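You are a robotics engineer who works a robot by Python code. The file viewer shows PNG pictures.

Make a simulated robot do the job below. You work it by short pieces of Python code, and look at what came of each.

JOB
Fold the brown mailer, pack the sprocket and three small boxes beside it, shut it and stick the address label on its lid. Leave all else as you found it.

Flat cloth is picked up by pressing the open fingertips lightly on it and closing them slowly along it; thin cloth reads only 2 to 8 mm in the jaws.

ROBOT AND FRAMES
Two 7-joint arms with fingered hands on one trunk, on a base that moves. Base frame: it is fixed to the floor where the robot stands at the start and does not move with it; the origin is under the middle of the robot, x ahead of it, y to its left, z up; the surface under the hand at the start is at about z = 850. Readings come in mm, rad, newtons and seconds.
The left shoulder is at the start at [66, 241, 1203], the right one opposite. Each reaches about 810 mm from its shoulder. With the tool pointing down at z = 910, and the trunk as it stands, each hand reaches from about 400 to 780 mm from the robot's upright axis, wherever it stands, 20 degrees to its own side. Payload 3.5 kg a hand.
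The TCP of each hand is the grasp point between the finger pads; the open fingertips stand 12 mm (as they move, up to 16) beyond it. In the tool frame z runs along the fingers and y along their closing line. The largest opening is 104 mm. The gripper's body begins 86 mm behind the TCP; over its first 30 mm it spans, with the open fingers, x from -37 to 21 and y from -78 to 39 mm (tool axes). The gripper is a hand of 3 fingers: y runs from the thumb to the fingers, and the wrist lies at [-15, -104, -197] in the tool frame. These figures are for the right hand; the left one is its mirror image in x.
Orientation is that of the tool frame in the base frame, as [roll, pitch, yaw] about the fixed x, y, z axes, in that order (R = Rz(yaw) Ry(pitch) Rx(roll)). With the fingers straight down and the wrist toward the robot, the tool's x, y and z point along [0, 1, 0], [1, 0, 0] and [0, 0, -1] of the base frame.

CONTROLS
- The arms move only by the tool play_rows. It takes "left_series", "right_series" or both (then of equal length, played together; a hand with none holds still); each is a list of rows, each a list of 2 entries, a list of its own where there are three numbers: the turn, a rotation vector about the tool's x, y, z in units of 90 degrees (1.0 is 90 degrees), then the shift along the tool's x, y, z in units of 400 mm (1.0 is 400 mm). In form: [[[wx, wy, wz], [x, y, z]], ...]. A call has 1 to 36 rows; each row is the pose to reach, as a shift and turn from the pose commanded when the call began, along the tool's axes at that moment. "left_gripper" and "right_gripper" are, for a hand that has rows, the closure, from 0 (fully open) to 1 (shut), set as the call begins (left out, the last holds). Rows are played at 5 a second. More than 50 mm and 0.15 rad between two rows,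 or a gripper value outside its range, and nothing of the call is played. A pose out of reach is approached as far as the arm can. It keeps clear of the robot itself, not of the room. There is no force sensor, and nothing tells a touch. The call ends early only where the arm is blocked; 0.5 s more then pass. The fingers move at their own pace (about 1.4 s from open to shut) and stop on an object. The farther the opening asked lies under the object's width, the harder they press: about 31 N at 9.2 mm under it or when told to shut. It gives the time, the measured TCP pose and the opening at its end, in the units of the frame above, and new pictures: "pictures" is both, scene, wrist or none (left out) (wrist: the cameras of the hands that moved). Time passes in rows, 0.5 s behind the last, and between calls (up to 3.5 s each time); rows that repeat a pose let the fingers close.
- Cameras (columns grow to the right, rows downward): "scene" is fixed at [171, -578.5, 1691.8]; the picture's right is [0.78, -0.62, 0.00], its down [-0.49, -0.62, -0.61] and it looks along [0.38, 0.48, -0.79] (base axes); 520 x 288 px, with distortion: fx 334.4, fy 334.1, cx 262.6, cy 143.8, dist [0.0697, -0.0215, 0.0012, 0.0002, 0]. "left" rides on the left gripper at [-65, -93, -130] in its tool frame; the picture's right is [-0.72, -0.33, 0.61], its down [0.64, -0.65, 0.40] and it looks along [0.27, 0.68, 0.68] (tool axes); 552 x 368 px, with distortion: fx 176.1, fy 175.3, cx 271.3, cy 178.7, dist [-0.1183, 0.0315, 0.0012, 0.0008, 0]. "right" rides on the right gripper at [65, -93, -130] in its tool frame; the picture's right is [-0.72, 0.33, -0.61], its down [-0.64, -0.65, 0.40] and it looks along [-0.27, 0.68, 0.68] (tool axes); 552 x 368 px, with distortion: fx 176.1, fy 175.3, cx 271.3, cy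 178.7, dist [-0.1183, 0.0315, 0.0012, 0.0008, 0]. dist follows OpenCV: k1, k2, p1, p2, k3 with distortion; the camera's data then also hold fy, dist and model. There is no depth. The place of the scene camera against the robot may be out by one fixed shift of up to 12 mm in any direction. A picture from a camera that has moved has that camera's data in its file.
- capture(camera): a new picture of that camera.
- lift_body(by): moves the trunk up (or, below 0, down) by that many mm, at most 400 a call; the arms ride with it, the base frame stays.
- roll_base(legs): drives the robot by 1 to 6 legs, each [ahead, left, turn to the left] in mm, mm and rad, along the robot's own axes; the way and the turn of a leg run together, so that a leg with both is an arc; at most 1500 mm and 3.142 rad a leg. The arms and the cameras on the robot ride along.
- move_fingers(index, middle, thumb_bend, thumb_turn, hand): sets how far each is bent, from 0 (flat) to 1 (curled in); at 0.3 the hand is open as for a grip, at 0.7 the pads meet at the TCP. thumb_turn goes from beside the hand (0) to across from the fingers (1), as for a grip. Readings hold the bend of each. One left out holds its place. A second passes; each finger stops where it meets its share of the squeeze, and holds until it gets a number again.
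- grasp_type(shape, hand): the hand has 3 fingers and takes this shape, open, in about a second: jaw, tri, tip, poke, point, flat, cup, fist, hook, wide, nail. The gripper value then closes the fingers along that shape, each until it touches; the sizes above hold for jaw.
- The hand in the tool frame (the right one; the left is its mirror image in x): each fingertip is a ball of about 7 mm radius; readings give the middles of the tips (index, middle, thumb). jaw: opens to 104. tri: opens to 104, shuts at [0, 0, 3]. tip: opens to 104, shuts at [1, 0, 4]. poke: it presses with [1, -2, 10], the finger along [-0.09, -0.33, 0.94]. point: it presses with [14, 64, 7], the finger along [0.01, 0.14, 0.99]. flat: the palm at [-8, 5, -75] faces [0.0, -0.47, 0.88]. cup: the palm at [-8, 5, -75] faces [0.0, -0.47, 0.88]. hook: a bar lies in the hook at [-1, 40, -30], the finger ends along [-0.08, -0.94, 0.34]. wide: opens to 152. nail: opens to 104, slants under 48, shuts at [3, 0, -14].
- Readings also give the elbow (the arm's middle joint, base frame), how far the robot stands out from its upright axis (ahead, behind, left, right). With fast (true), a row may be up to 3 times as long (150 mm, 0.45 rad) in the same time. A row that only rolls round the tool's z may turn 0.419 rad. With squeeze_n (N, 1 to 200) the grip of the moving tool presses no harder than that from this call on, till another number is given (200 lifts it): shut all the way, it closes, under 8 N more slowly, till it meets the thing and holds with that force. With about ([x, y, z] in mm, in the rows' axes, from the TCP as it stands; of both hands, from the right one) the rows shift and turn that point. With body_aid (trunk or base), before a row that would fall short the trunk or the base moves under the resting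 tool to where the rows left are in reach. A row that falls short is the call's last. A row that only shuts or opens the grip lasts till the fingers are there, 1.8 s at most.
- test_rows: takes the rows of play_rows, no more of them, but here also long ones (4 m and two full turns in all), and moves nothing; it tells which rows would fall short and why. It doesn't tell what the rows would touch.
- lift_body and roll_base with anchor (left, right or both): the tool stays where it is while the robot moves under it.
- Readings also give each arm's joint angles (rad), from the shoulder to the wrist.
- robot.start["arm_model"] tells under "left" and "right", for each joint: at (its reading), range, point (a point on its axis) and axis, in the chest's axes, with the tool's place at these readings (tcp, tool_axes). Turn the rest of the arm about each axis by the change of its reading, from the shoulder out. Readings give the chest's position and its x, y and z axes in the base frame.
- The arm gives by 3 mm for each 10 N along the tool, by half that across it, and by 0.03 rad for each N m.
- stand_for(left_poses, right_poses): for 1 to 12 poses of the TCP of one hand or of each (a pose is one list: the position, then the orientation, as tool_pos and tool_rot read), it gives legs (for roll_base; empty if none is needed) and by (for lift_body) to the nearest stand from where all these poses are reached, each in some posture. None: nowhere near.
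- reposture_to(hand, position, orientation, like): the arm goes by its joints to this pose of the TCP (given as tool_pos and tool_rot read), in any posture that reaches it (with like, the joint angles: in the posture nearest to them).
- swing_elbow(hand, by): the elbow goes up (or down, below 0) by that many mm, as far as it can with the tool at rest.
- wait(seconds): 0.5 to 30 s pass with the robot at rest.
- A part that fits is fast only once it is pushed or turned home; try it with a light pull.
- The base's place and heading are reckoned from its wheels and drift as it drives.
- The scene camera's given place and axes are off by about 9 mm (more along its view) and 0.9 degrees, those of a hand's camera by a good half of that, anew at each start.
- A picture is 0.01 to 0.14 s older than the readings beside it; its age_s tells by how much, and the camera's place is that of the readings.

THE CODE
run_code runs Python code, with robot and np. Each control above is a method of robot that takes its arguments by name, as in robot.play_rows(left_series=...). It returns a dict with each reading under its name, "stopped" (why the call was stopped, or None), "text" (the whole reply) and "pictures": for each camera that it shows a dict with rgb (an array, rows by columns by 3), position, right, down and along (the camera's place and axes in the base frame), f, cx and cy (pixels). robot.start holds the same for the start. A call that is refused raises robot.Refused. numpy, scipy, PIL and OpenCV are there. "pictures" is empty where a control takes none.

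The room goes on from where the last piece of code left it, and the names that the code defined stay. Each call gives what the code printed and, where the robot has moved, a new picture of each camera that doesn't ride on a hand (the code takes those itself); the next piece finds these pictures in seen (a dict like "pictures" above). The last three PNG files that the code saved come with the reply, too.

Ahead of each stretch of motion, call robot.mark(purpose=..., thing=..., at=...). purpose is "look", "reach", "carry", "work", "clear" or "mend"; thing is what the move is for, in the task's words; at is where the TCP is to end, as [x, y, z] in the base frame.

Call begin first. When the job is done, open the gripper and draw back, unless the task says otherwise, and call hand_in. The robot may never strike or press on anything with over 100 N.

Request:
begin()

```text
The code runs in /workdir/runs/start0.
clock: 0.0
left_tool_pos: [536.5, -11.9, 1226.1]
left_tool_rot: [3.141, 0.001, 1.571]
left_opening: 103.7
left_shape: jaw
left_bend: [0.3, 0.3, 0.3, 0.97]
left_fingertips: [[-5.9, 58.3, 2.9], [11.3, 58.8, 4.7], [0.0, -58.9, 2.6]]
left_joint angles: [1.784, -0.028, -0.876, 1.351, 0.785, -2.011, 0.986]
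left_elbow: [363.1, 211.8, 1249.5]
right_tool_pos: [329.5, -407.5, 1087.7]
right_tool_rot: [-3.141, 0.003, 1.572]
right_opening: 103.6
right_shape: jaw
right_bend: [0.3, 0.3, 0.3, 0.97]
right_fingertips: [[5.7, 57.1, 3.0], [-10.9, 58.8, 3.8], [0.2, -57.4, 2.2]]
right_joint angles: [-0.199, 1.122, 1.004, 2.438, 1.398, -1.747, 0.475]
right_elbow: [45.2, -523.0, 1095.3]
trunk travel left (down, up): [-300.0, 454.0]
robot x, y, heading: [-1.2, -2.3, 0.003]
stands out: [613.0, 240.0, 304.0, 593.0]
chest position: [46.6, 0.5, 1206.8]
chest axes: [[0.9919, 0.0, -0.1273], [0.0, 1.0, 0.0], [0.1273, 0.0, 0.9919]]
at 0 s; pictures: scene
```

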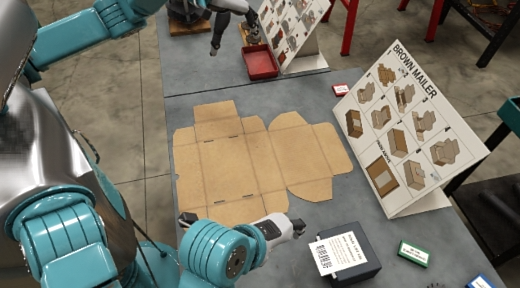

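```python
from PIL import Image
import cv2, json
print(robot.start.keys())
print(robot.start['arm_model'])
def save(p,name,s=2,crop=None):
    im=Image.fromarray(p['rgb'])
    if crop: im=im.crop(crop)
    im=im.resize((int(im.width*s),int(im.height*s)),Image.LANCZOS); im.save(name)
P={}
for c in ['scene','left','right']:
    r=robot.capture(camera=c)
    P[c]=r['pictures'][c]
    print({k:v for k,v in P[c].items() if k!='rgb'})
    save(P[c],c+'.png',3 if c=='scene' else 2.5)
```

```text
dict_keys(['stopped', 'text', 'clock', 'left_tool_pos', 'left_tool_rot', 'left_opening', 'left_shape', 'left_bend', 'left_fingertips', 'left_joint angles', 'left_elbow', 'right_tool_pos', 'right_tool_rot', 'right_opening', 'right_shape', 'right_bend', 'right_fingertips', 'right_joint angles', 'right_elbow', 'trunk travel left (down, up)', 'robot x, y, heading', 'stands out', 'chest position', 'chest axes', 'pictures', 'arm_model'])
{'left': {'at': [1.78355, -0.02862, -0.87528, 1.35071, 0.78522, -2.0101, 0.98681], 'range': [[-1.15192, 2.96706], [-0.40143, 2.56563], [-2.56563, 2.56563], [0.03491, 2.51327], [-2.86234, 2.86234], [-2.00713, 2.00713], [-3.00197, 3.00197]], 'point': [[20.0, 173.5, 0.0], [20.0, 240.5, 0.0], [108.4, 237.9, 19.1], [310.2, 209.8, 81.5], [343.9, 146.6, 141.7], [355.3, 3.6, 265.3], [393.8, 3.6, 225.9]], 'axis': [[0.0, -1.0, 0.0], [-0.2112, 0.0, 0.9774], [-0.977, 0.0287, -0.2111], [0.1442, -0.6405, -0.7543], [-0.0603, 0.7552, -0.6527], [-0.5962, -0.5517, -0.5832], [-0.6989, -0.0007, 0.7152]], 'slides': [False, False, False, False, False, False, False], 'tcp': [484.1, -11.4, 83.0], 'tool_axes': [[-0.0008, 1.0, 0.0002], [0.9918, 0.0008, 0.1277], [0.1277, 0.0003, -0.9918]]}, 'right': {'at': [-0.19949, 1.12242, 1.00426, 2.43875, 1.39766, -1.74795, 0.47473], 'range': [[-1.15192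, 2.96706], [-0.40143, 2.56563], [-2.56563, 2.56563], [0.03491, 2.51327], [-2.86234, 2.86234], [-2.00713, 2.00713], [-3.00197, 3.00197]], 'point': [[20.0, -173.5, 0.0], [20.0, -240.5, 0.0], [12.2, -322.1, -38.4], [13.5, -522.8, -109.8], [71.6, -507.4, -38.0], [166.8, -422.0, 101.6], [205.2, -422.0, 62.2]], 'axis': [[0.0, -1.0, 0.0], [-0.9802, 0.0, 0.1982], [-0.0859, -0.9012, -0.4248], [-0.7312, -0.2326, 0.6413], [0.503, 0.4512, 0.7372], [0.3279, -0.8888, 0.3202], [0.6985, 0.0, -0.7156]], 'slides': [False, False, False, False, False, False, False], 'tcp': [295.5, -406.9, -80.8], 'tool_axes': [[-0.001, 1.0, -0.001], [0.9919, 0.0011, 0.1272], [0.1272, -0.0009, -0.9919]]}}
{'position': array([ 171. , -578.5, 1691.8]), 'right': array([ 0.7842, -0.6206,  0.    ]), 'down': array([-0.4916, -0.6212, -0.6103]), 'along': array([ 0.3787,  0.4786, -0.7922]), 'f': 334.4, 'cx': 262.6, 'cy': 143.8, 'fy': 334.1, 'dist': array([ 0.0697, -0.0215,  0.0012,  0.0002,  0.    ]), 'model': 'radial', 'age_s': 0.085}
{'position': array([ 442.7,  -75.4, 1356.6]), 'right': array([-0.3251, -0.7193, -0.6139]), 'down': array([-0.6517,  0.6407, -0.4059]), 'along': array([ 0.6853,  0.2681, -0.677 ]), 'f': 176.1, 'cx': 271.3, 'cy': 178.7, 'fy': 175.3, 'dist': array([-0.1183,  0.0315,  0.0012,  0.0008,  0.    ]), 'model': 'radial', 'age_s': 0.029}
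{'position': array([ 235. , -341.9, 1217. ]), 'right': array([ 0.3264, -0.719 ,  0.6136]), 'down': array([-0.6524, -0.6411, -0.4042]), 'along': array([ 0.6841, -0.2684, -0.6783]), 'f': 176.1, 'cx': 271.3, 'cy': 178.7, 'fy': 175.3, 'dist': array([-0.1183,  0.0315,  0.0012,  0.0008,  0.    ]), 'model': 'radial', 'age_s': 0.042}
at 0 s; pictures: scene.png, left.png, right.png
```

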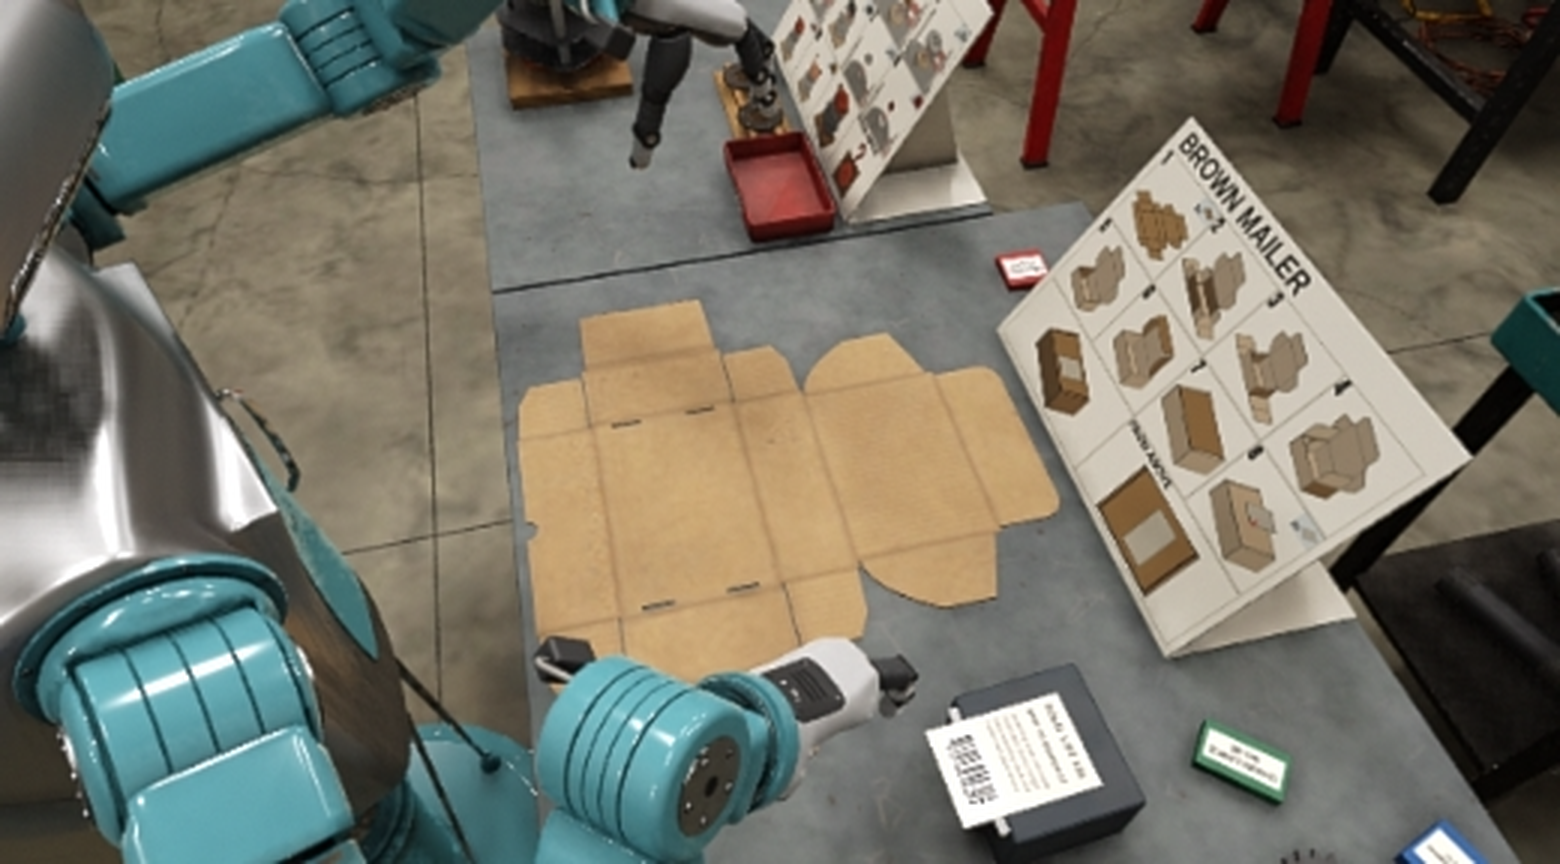

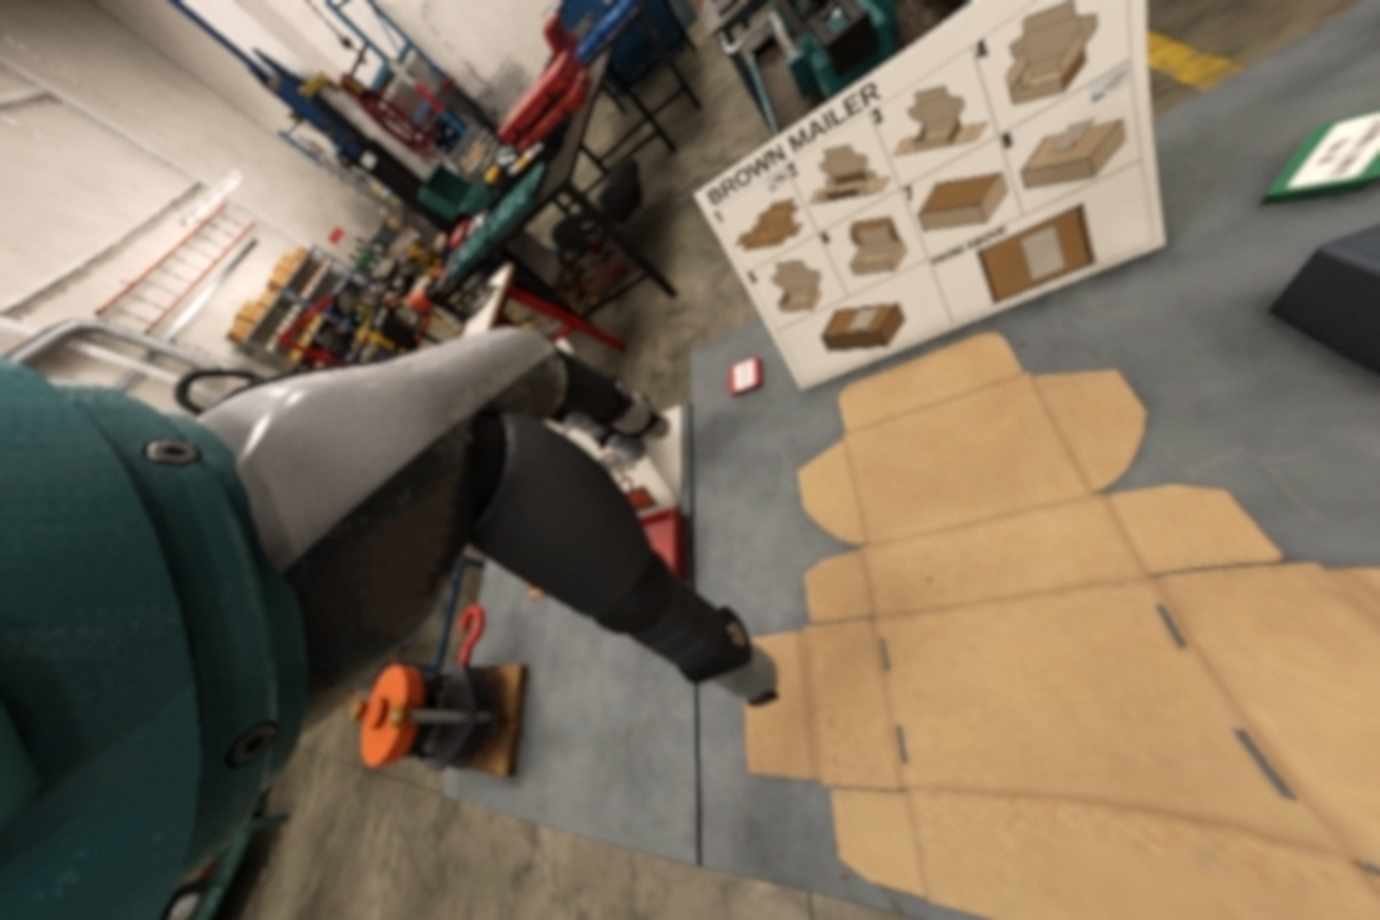

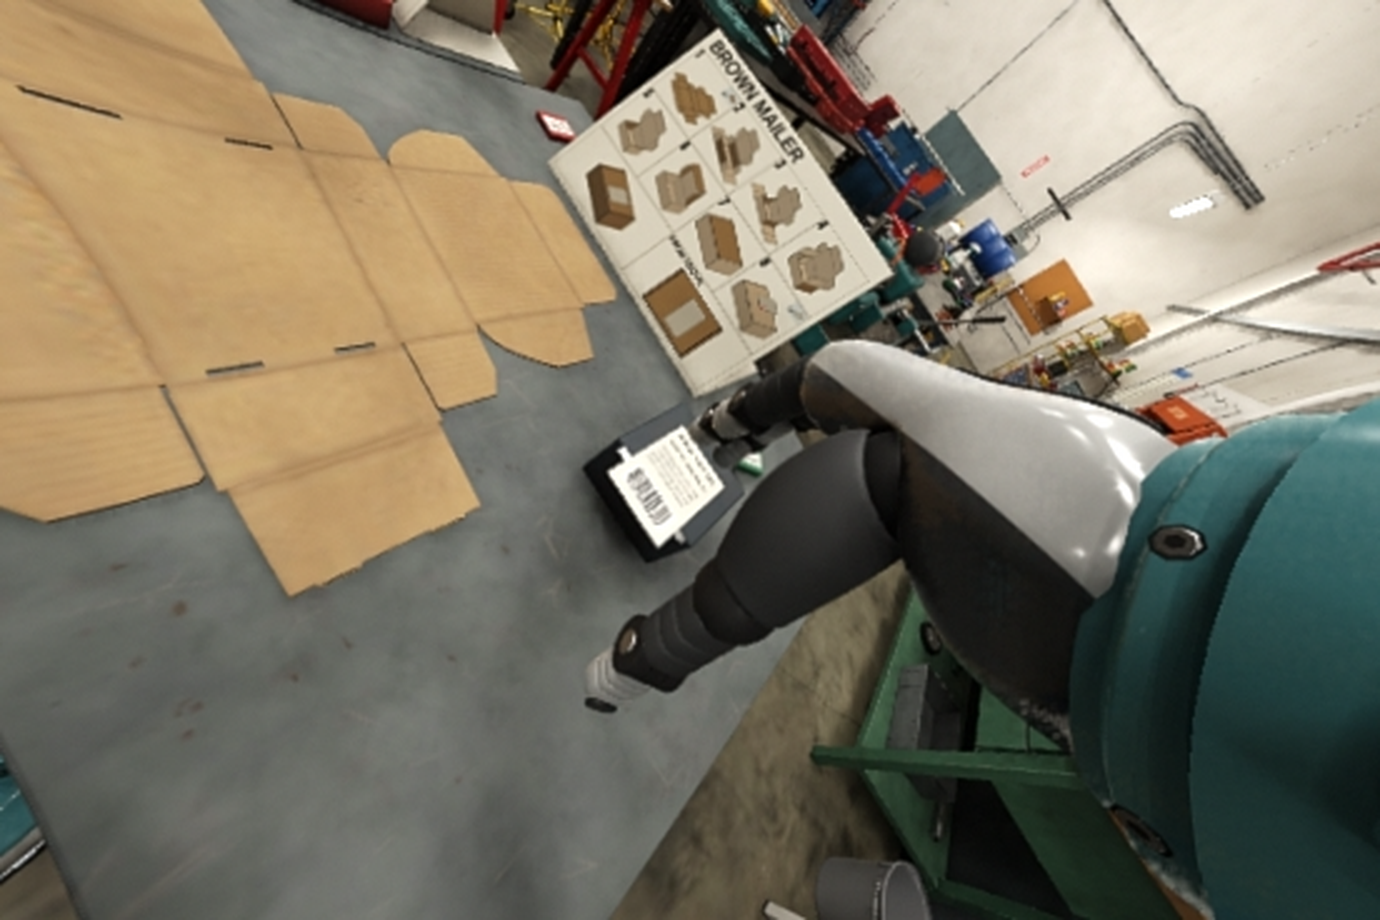

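```python
def K(p): return np.array([[p['f'],0,p['cx']],[0,p['fy'],p['cy']],[0,0,1.]])
def Rc(p):
    R=np.array([p['right'],p['down'],p['along']],float)
    u,s,vt=np.linalg.svd(R); return u@vt
def proj(p,X):
    X=np.atleast_2d(np.array(X,float)); c=(X-p['position'])@Rc(p).T
    x=c[:,0]/c[:,2]; y=c[:,1]/c[:,2]; k1,k2,p1,p2,k3=p['dist']; r2=x*x+y*y
    f=1+k1*r2+k2*r2**2+k3*r2**3
    xd=x*f+2*p1*x*y+p2*(r2+2*x*x); yd=y*f+p1*(r2+2*y*y)+2*p2*x*y
    out=np.stack([xd*p['f']+p['cx'],yd*p['fy']+p['cy']],1)
    out[(c[:,2]<=1)|(r2>6)]=-1e4
    return out
def ray(p,uv):
    uv=np.array(uv,float).reshape(-1,1,2)
    n=cv2.undistortPointsIter(uv,K(p),np.array(p['dist']),None,None,(cv2.TERM_CRITERIA_COUNT|cv2.TERM_CRITERIA_EPS,100,1e-9)).reshape(-1,2)
    d=np.c_[n,np.ones(len(n))]@Rc(p); return d/np.linalg.norm(d,axis=1,keepdims=True)
def onz(p,uv,z=850):
    d=ray(p,uv); t=(z-p['position'][2])/d[:,2]; return p['position']+d*t[:,None]
def tri(obs):
    A=np.zeros((3,3));b=np.zeros(3)
    for p,uv in obs:
        d=ray(p,uv)[0]; M=np.eye(3)-np.outer(d,d); A+=M; b+=M@p['position']
    X=np.linalg.solve(A,b)
    return X,[float(np.linalg.norm(np.cross(X-p['position'],ray(p,uv)[0]))) for p,uv in obs]
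def ortho(p,x0,x1,y0,y1,z=850,s=1.5,name=None,grid=50):
    # picture: up=+x, left=+y
    xs=np.arange(x1,x0,-1/s); ys=np.arange(y1,y0,-1/s)
    Y,X=np.meshgrid(ys,xs); uv=proj(p,np.stack([X.ravel(),Y.ravel(),np.full(X.size,z)],1)).astype(np.float32)
    im=cv2.remap(p['rgb'],uv[:,0].reshape(X.shape),uv[:,1].reshape(X.shape),cv2.INTER_CUBIC)
    im=np.ascontiguousarray(im)
    if grid:
        for x in np.arange(np.ceil(x0/grid)*grid,x1,grid):
            for y in np.arange(np.ceil(y0/grid)*grid,y1,grid):
                cv2.drawMarker(im,(int((y1-y)*s),int((x1-x)*s)),(0,255,255),cv2.MARKER_CROSS,7,1)
            cv2.putText(im,str(int(x)),(2,int((x1-x)*s)+4),0,0.45,(255,255,0),1)
        for y in np.arange(np.ceil(y0/grid)*grid,y1,grid):
            cv2.putText(im,str(int(y)),(int((y1-y)*s)-15,12),0,0.45,(255,255,0),1)
    if name: Image.fromarray(im).save(name)
    return im
P0=dict(P)
ortho(P['scene'],200,1100,-800,450,s=1.2,name='a.png')
ortho(P['right'],200,1100,-800,450,s=1.2,name='b.png')
ortho(P['left'],200,1100,-800,450,s=1.2,name='c.png')
```

```text
at 0 s; pictures: a.png, b.png, c.png
```

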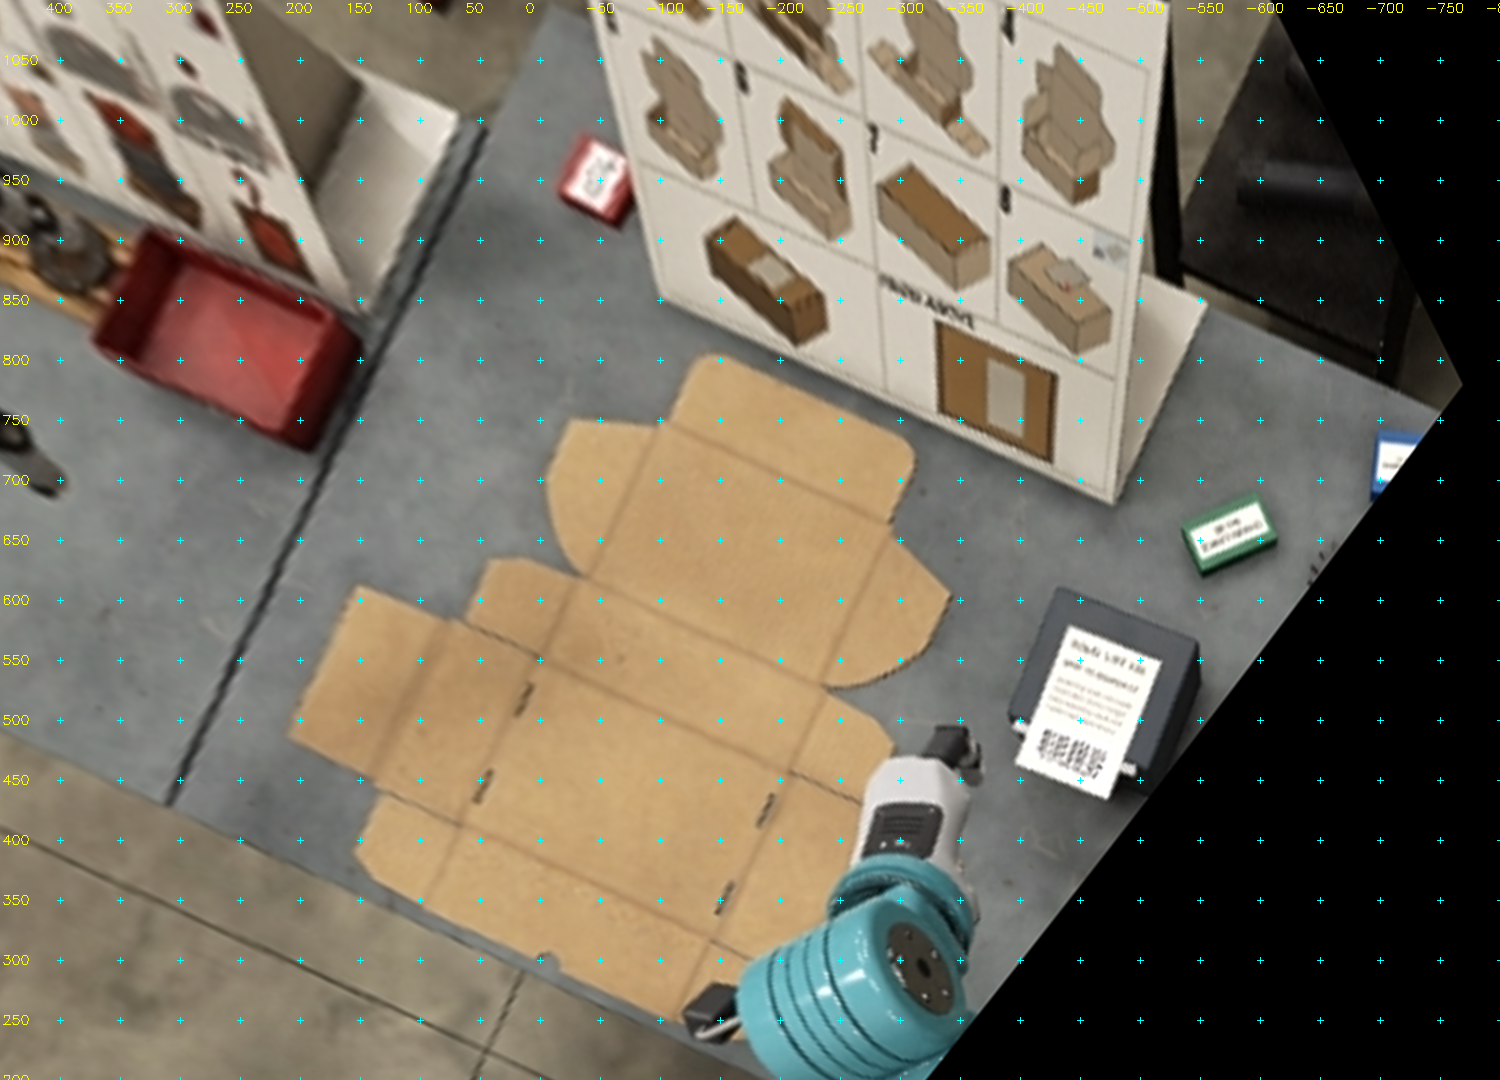

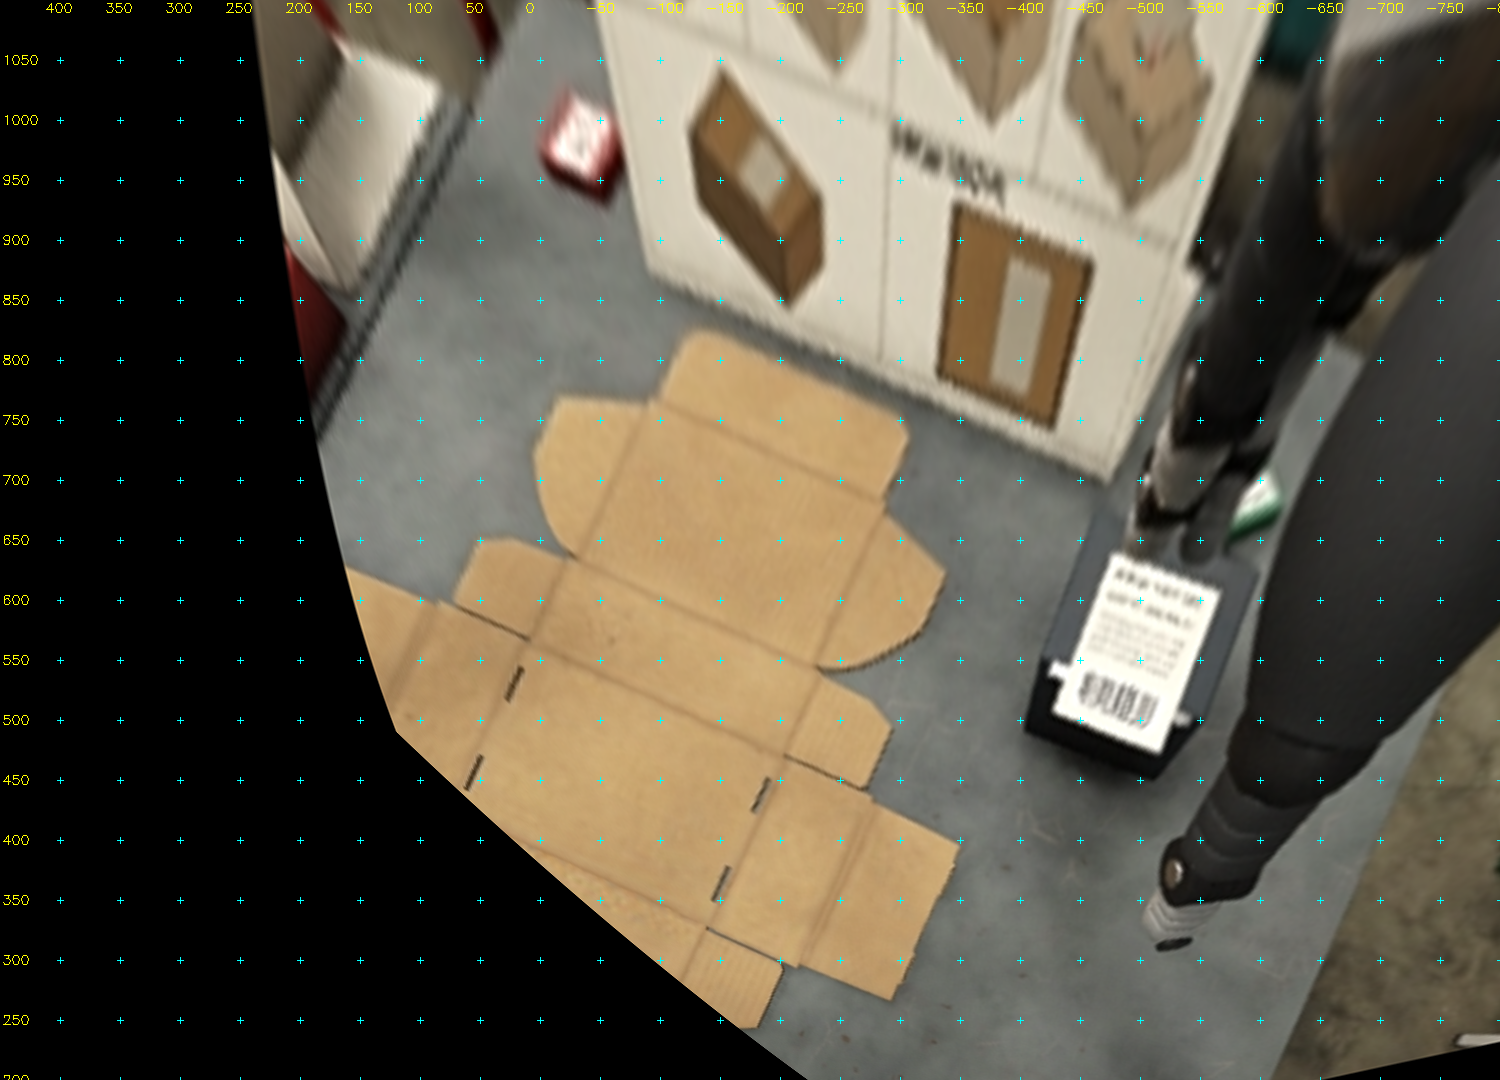

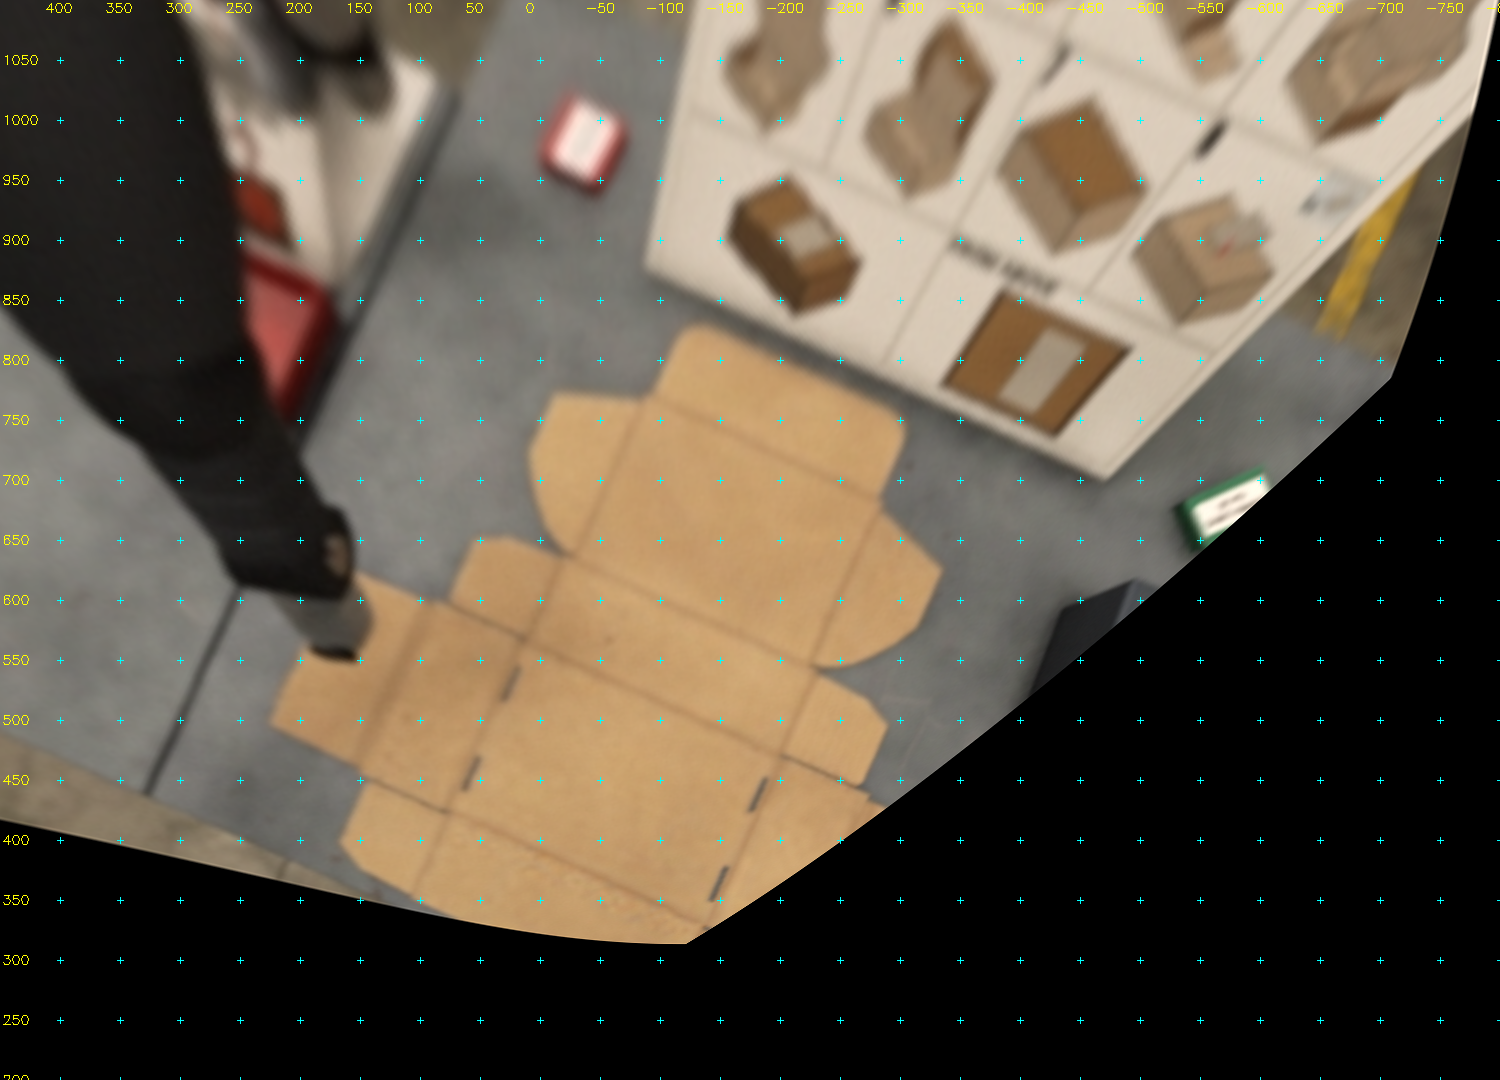

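```python
def up(x,y,s): return ((x+0.5)/s-0.5,(y+0.5)/s-0.5)
TL=tri([(P['scene'],up(1191,117,3)),(P['left'],up(695,192,2.5)),(P['right'],up(718,29,2.5))]);print(TL)
TR=tri([(P['scene'],up(1472,458,3)),(P['right'],up(893,273,2.5))]);print(TR)
BL=tri([(P['scene'],up(997,330,3)),(P['left'],up(803,388,2.5)),(P['right'],up(549,160,2.5))]);print(BL)
BR=tri([(P['scene'],up(1168,657,3)),(P['left'],up(1165,243,2.5)),(P['right'],up(692,396,2.5))]);print(BR)
def rect(p,pts,W,H):
    # homography in undistorted coordinates
    n=cv2.undistortPoints(np.array(pts,float).reshape(-1,1,2),K(p),np.array(p['dist'])).reshape(-1,2)
    Hm=cv2.getPerspectiveTransform(np.float32([[0,0],[W,0],[W,H],[0,H]]),np.float32(n))
    U,V=np.meshgrid(np.arange(W),np.arange(H)); q=np.stack([U.ravel(),V.ravel(),np.ones(U.size)],1)@Hm.T
    q=q/q[:,2:]
    uv=proj(p,p['position']+500*q@Rc(p)).astype(np.float32)
    return cv2.remap(p['rgb'],uv[:,0].reshape(H,W),uv[:,1].reshape(H,W),cv2.INTER_LANCZOS4)
Image.fromarray(rect(P['scene'],[up(1191,117,3),up(1472,458,3),up(1168,657,3),up(997,330,3)],1400,1100)).save('a.png')
Image.fromarray(rect(P['right'],[up(718,29,2.5),up(893,273,2.5),up(692,396,2.5),up(549,160,2.5)],1400,1100)).save('b.png')
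save(P['left'],'c.png',6,(265,0,480,165))
```

```text
(array([ 996.15288376, -157.66150205, 1112.27033965]), [11.114373011129368, 10.210572763014033, 1.1238850744018003])
(array([ 812.33744721, -536.05812285, 1112.61929707]), [6.021859300018678, 6.0218593000187415])
(array([863.4130609 , -95.0594324 , 854.79767357]), [12.476711866076366, 8.226883842907975, 4.789221685366981])
(array([ 697.08250575, -474.45746148,  844.85949827]), [10.764691245425853, 6.552792378739904, 5.0627286265271465])
at 0 s; pictures: a.png, b.png, c.png
```

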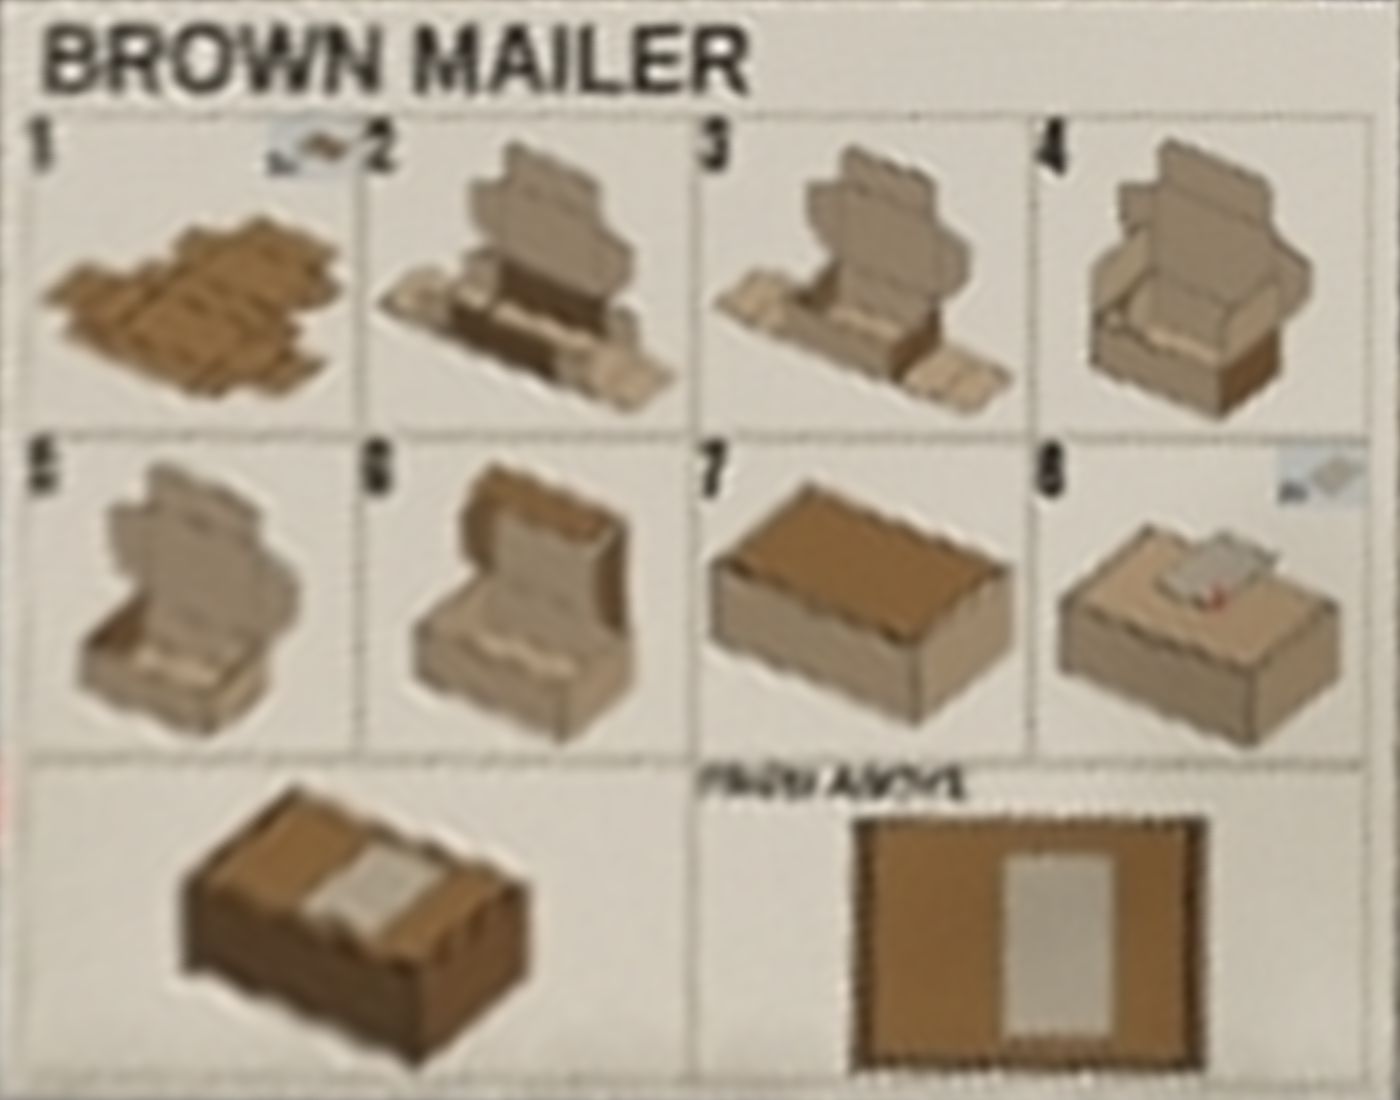

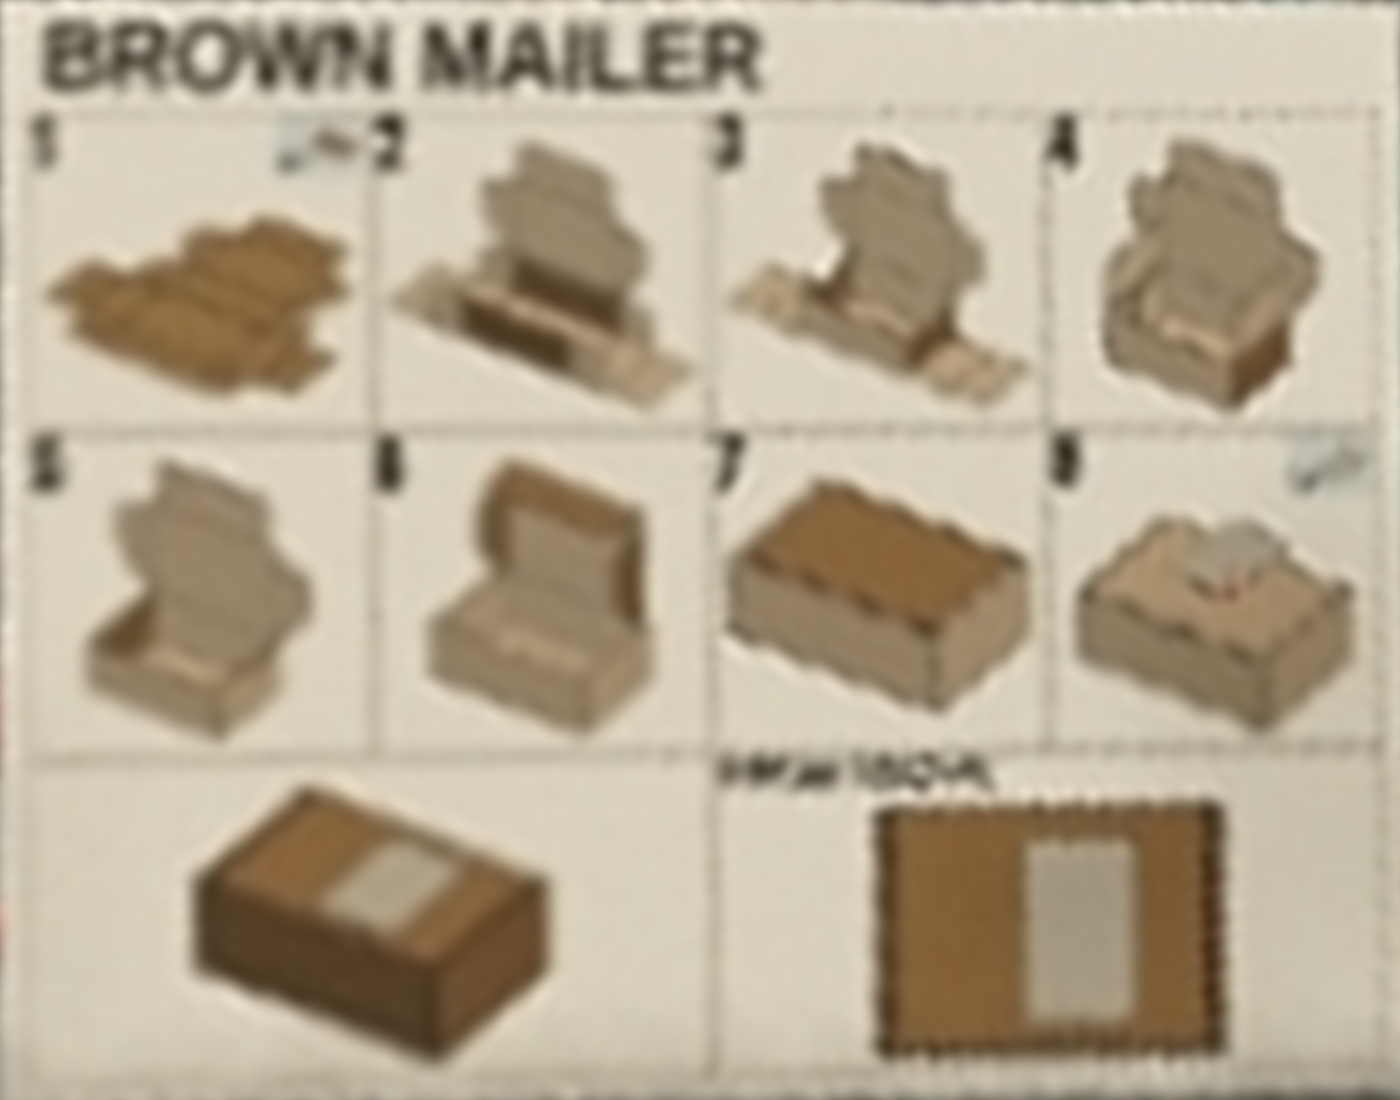

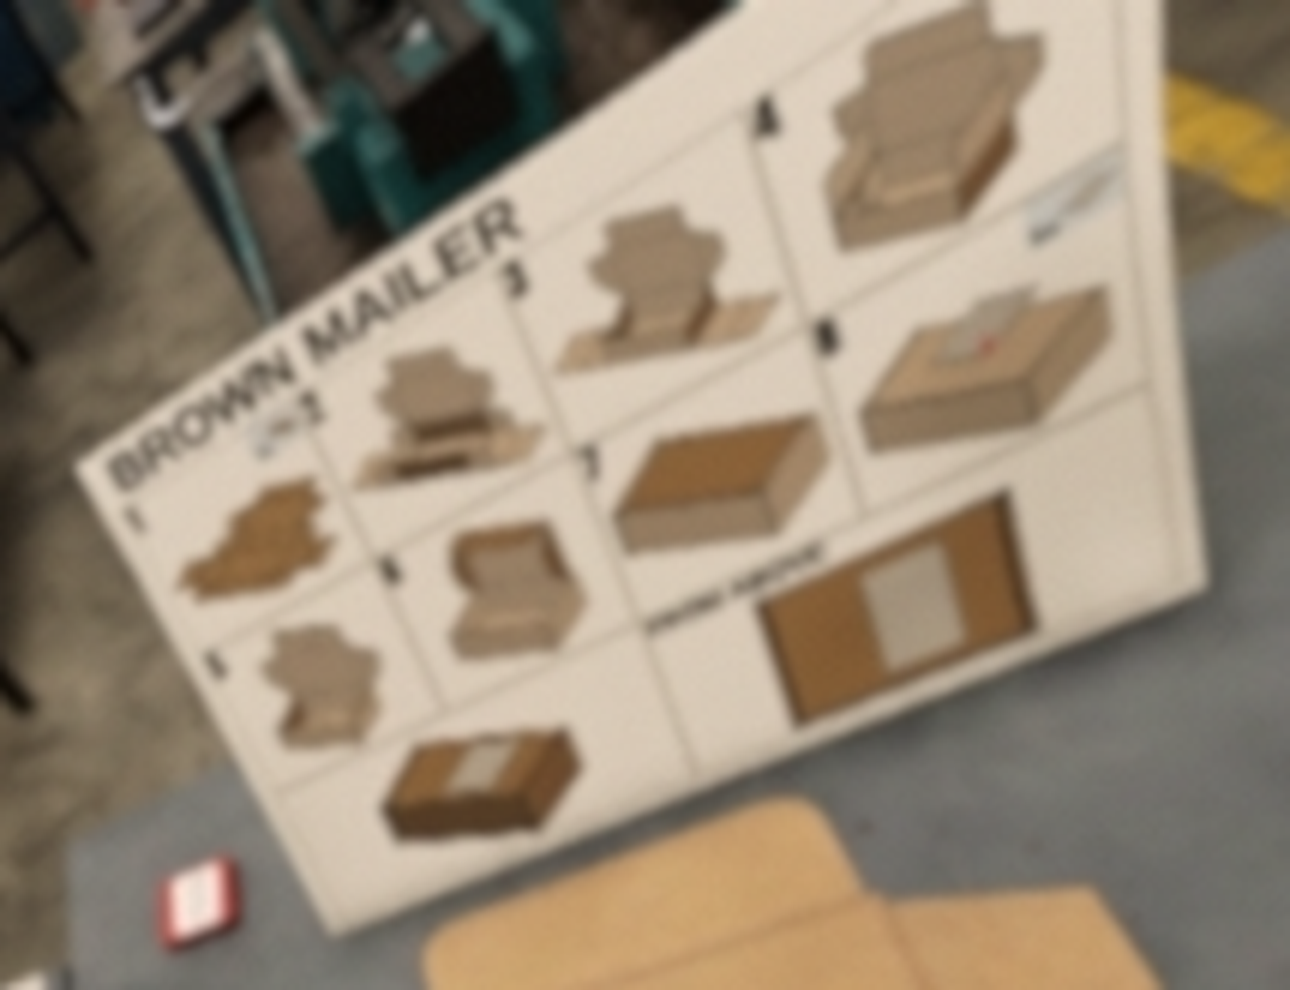

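```python
import time
from scipy.spatial.transform import Rotation as Rot
from scipy.optimize import least_squares
def Rz(d): return Rot.from_euler('z',d,degrees=True).as_matrix()
def Ry(d): return Rot.from_euler('y',d,degrees=True).as_matrix()
def Rx(d): return Rot.from_euler('x',d,degrees=True).as_matrix()
def orthoF(p,O,ang,a0,a1,b0,b1,z=0,s=2,name=None,grid=50):
    xs=np.arange(a1,a0,-1/s); ys=np.arange(b1,b0,-1/s)
    Y,X=np.meshgrid(ys,xs); W=np.stack([X.ravel(),Y.ravel(),np.full(X.size,z)],1)@Rz(ang).T+O
    uv=proj(p,W).astype(np.float32)
    im=np.ascontiguousarray(cv2.remap(p['rgb'],uv[:,0].reshape(X.shape),uv[:,1].reshape(X.shape),cv2.INTER_CUBIC))
    if grid:
        for x in np.arange(np.ceil(a0/grid)*grid,a1,grid):
            for y in np.arange(np.ceil(b0/grid)*grid,b1,grid):
                cv2.drawMarker(im,(int(round((b1-y)*s)),int(round((a1-x)*s))),(0,255,255),cv2.MARKER_CROSS,7,1)
            cv2.putText(im,str(int(x)),(2,int((a1-x)*s)+4),0,0.45,(255,255,0),1)
        for y in np.arange(np.ceil(b0/grid)*grid,b1,grid):
            cv2.putText(im,str(int(y)),(int((b1-y)*s)-15,12),0,0.45,(255,255,0),1)
    if name: Image.fromarray(im).save(name)
    return im
O0=np.array([448,-64,850.]); A0=-24.5
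for c,n in [('scene','a'),('right','b'),('left','c')]:
    orthoF(P0[c],O0,A0,-200,420,-320,320,z=2,s=2,name=n+'.png')
```

```text
at 0 s; pictures: a.png, b.png, c.png
```

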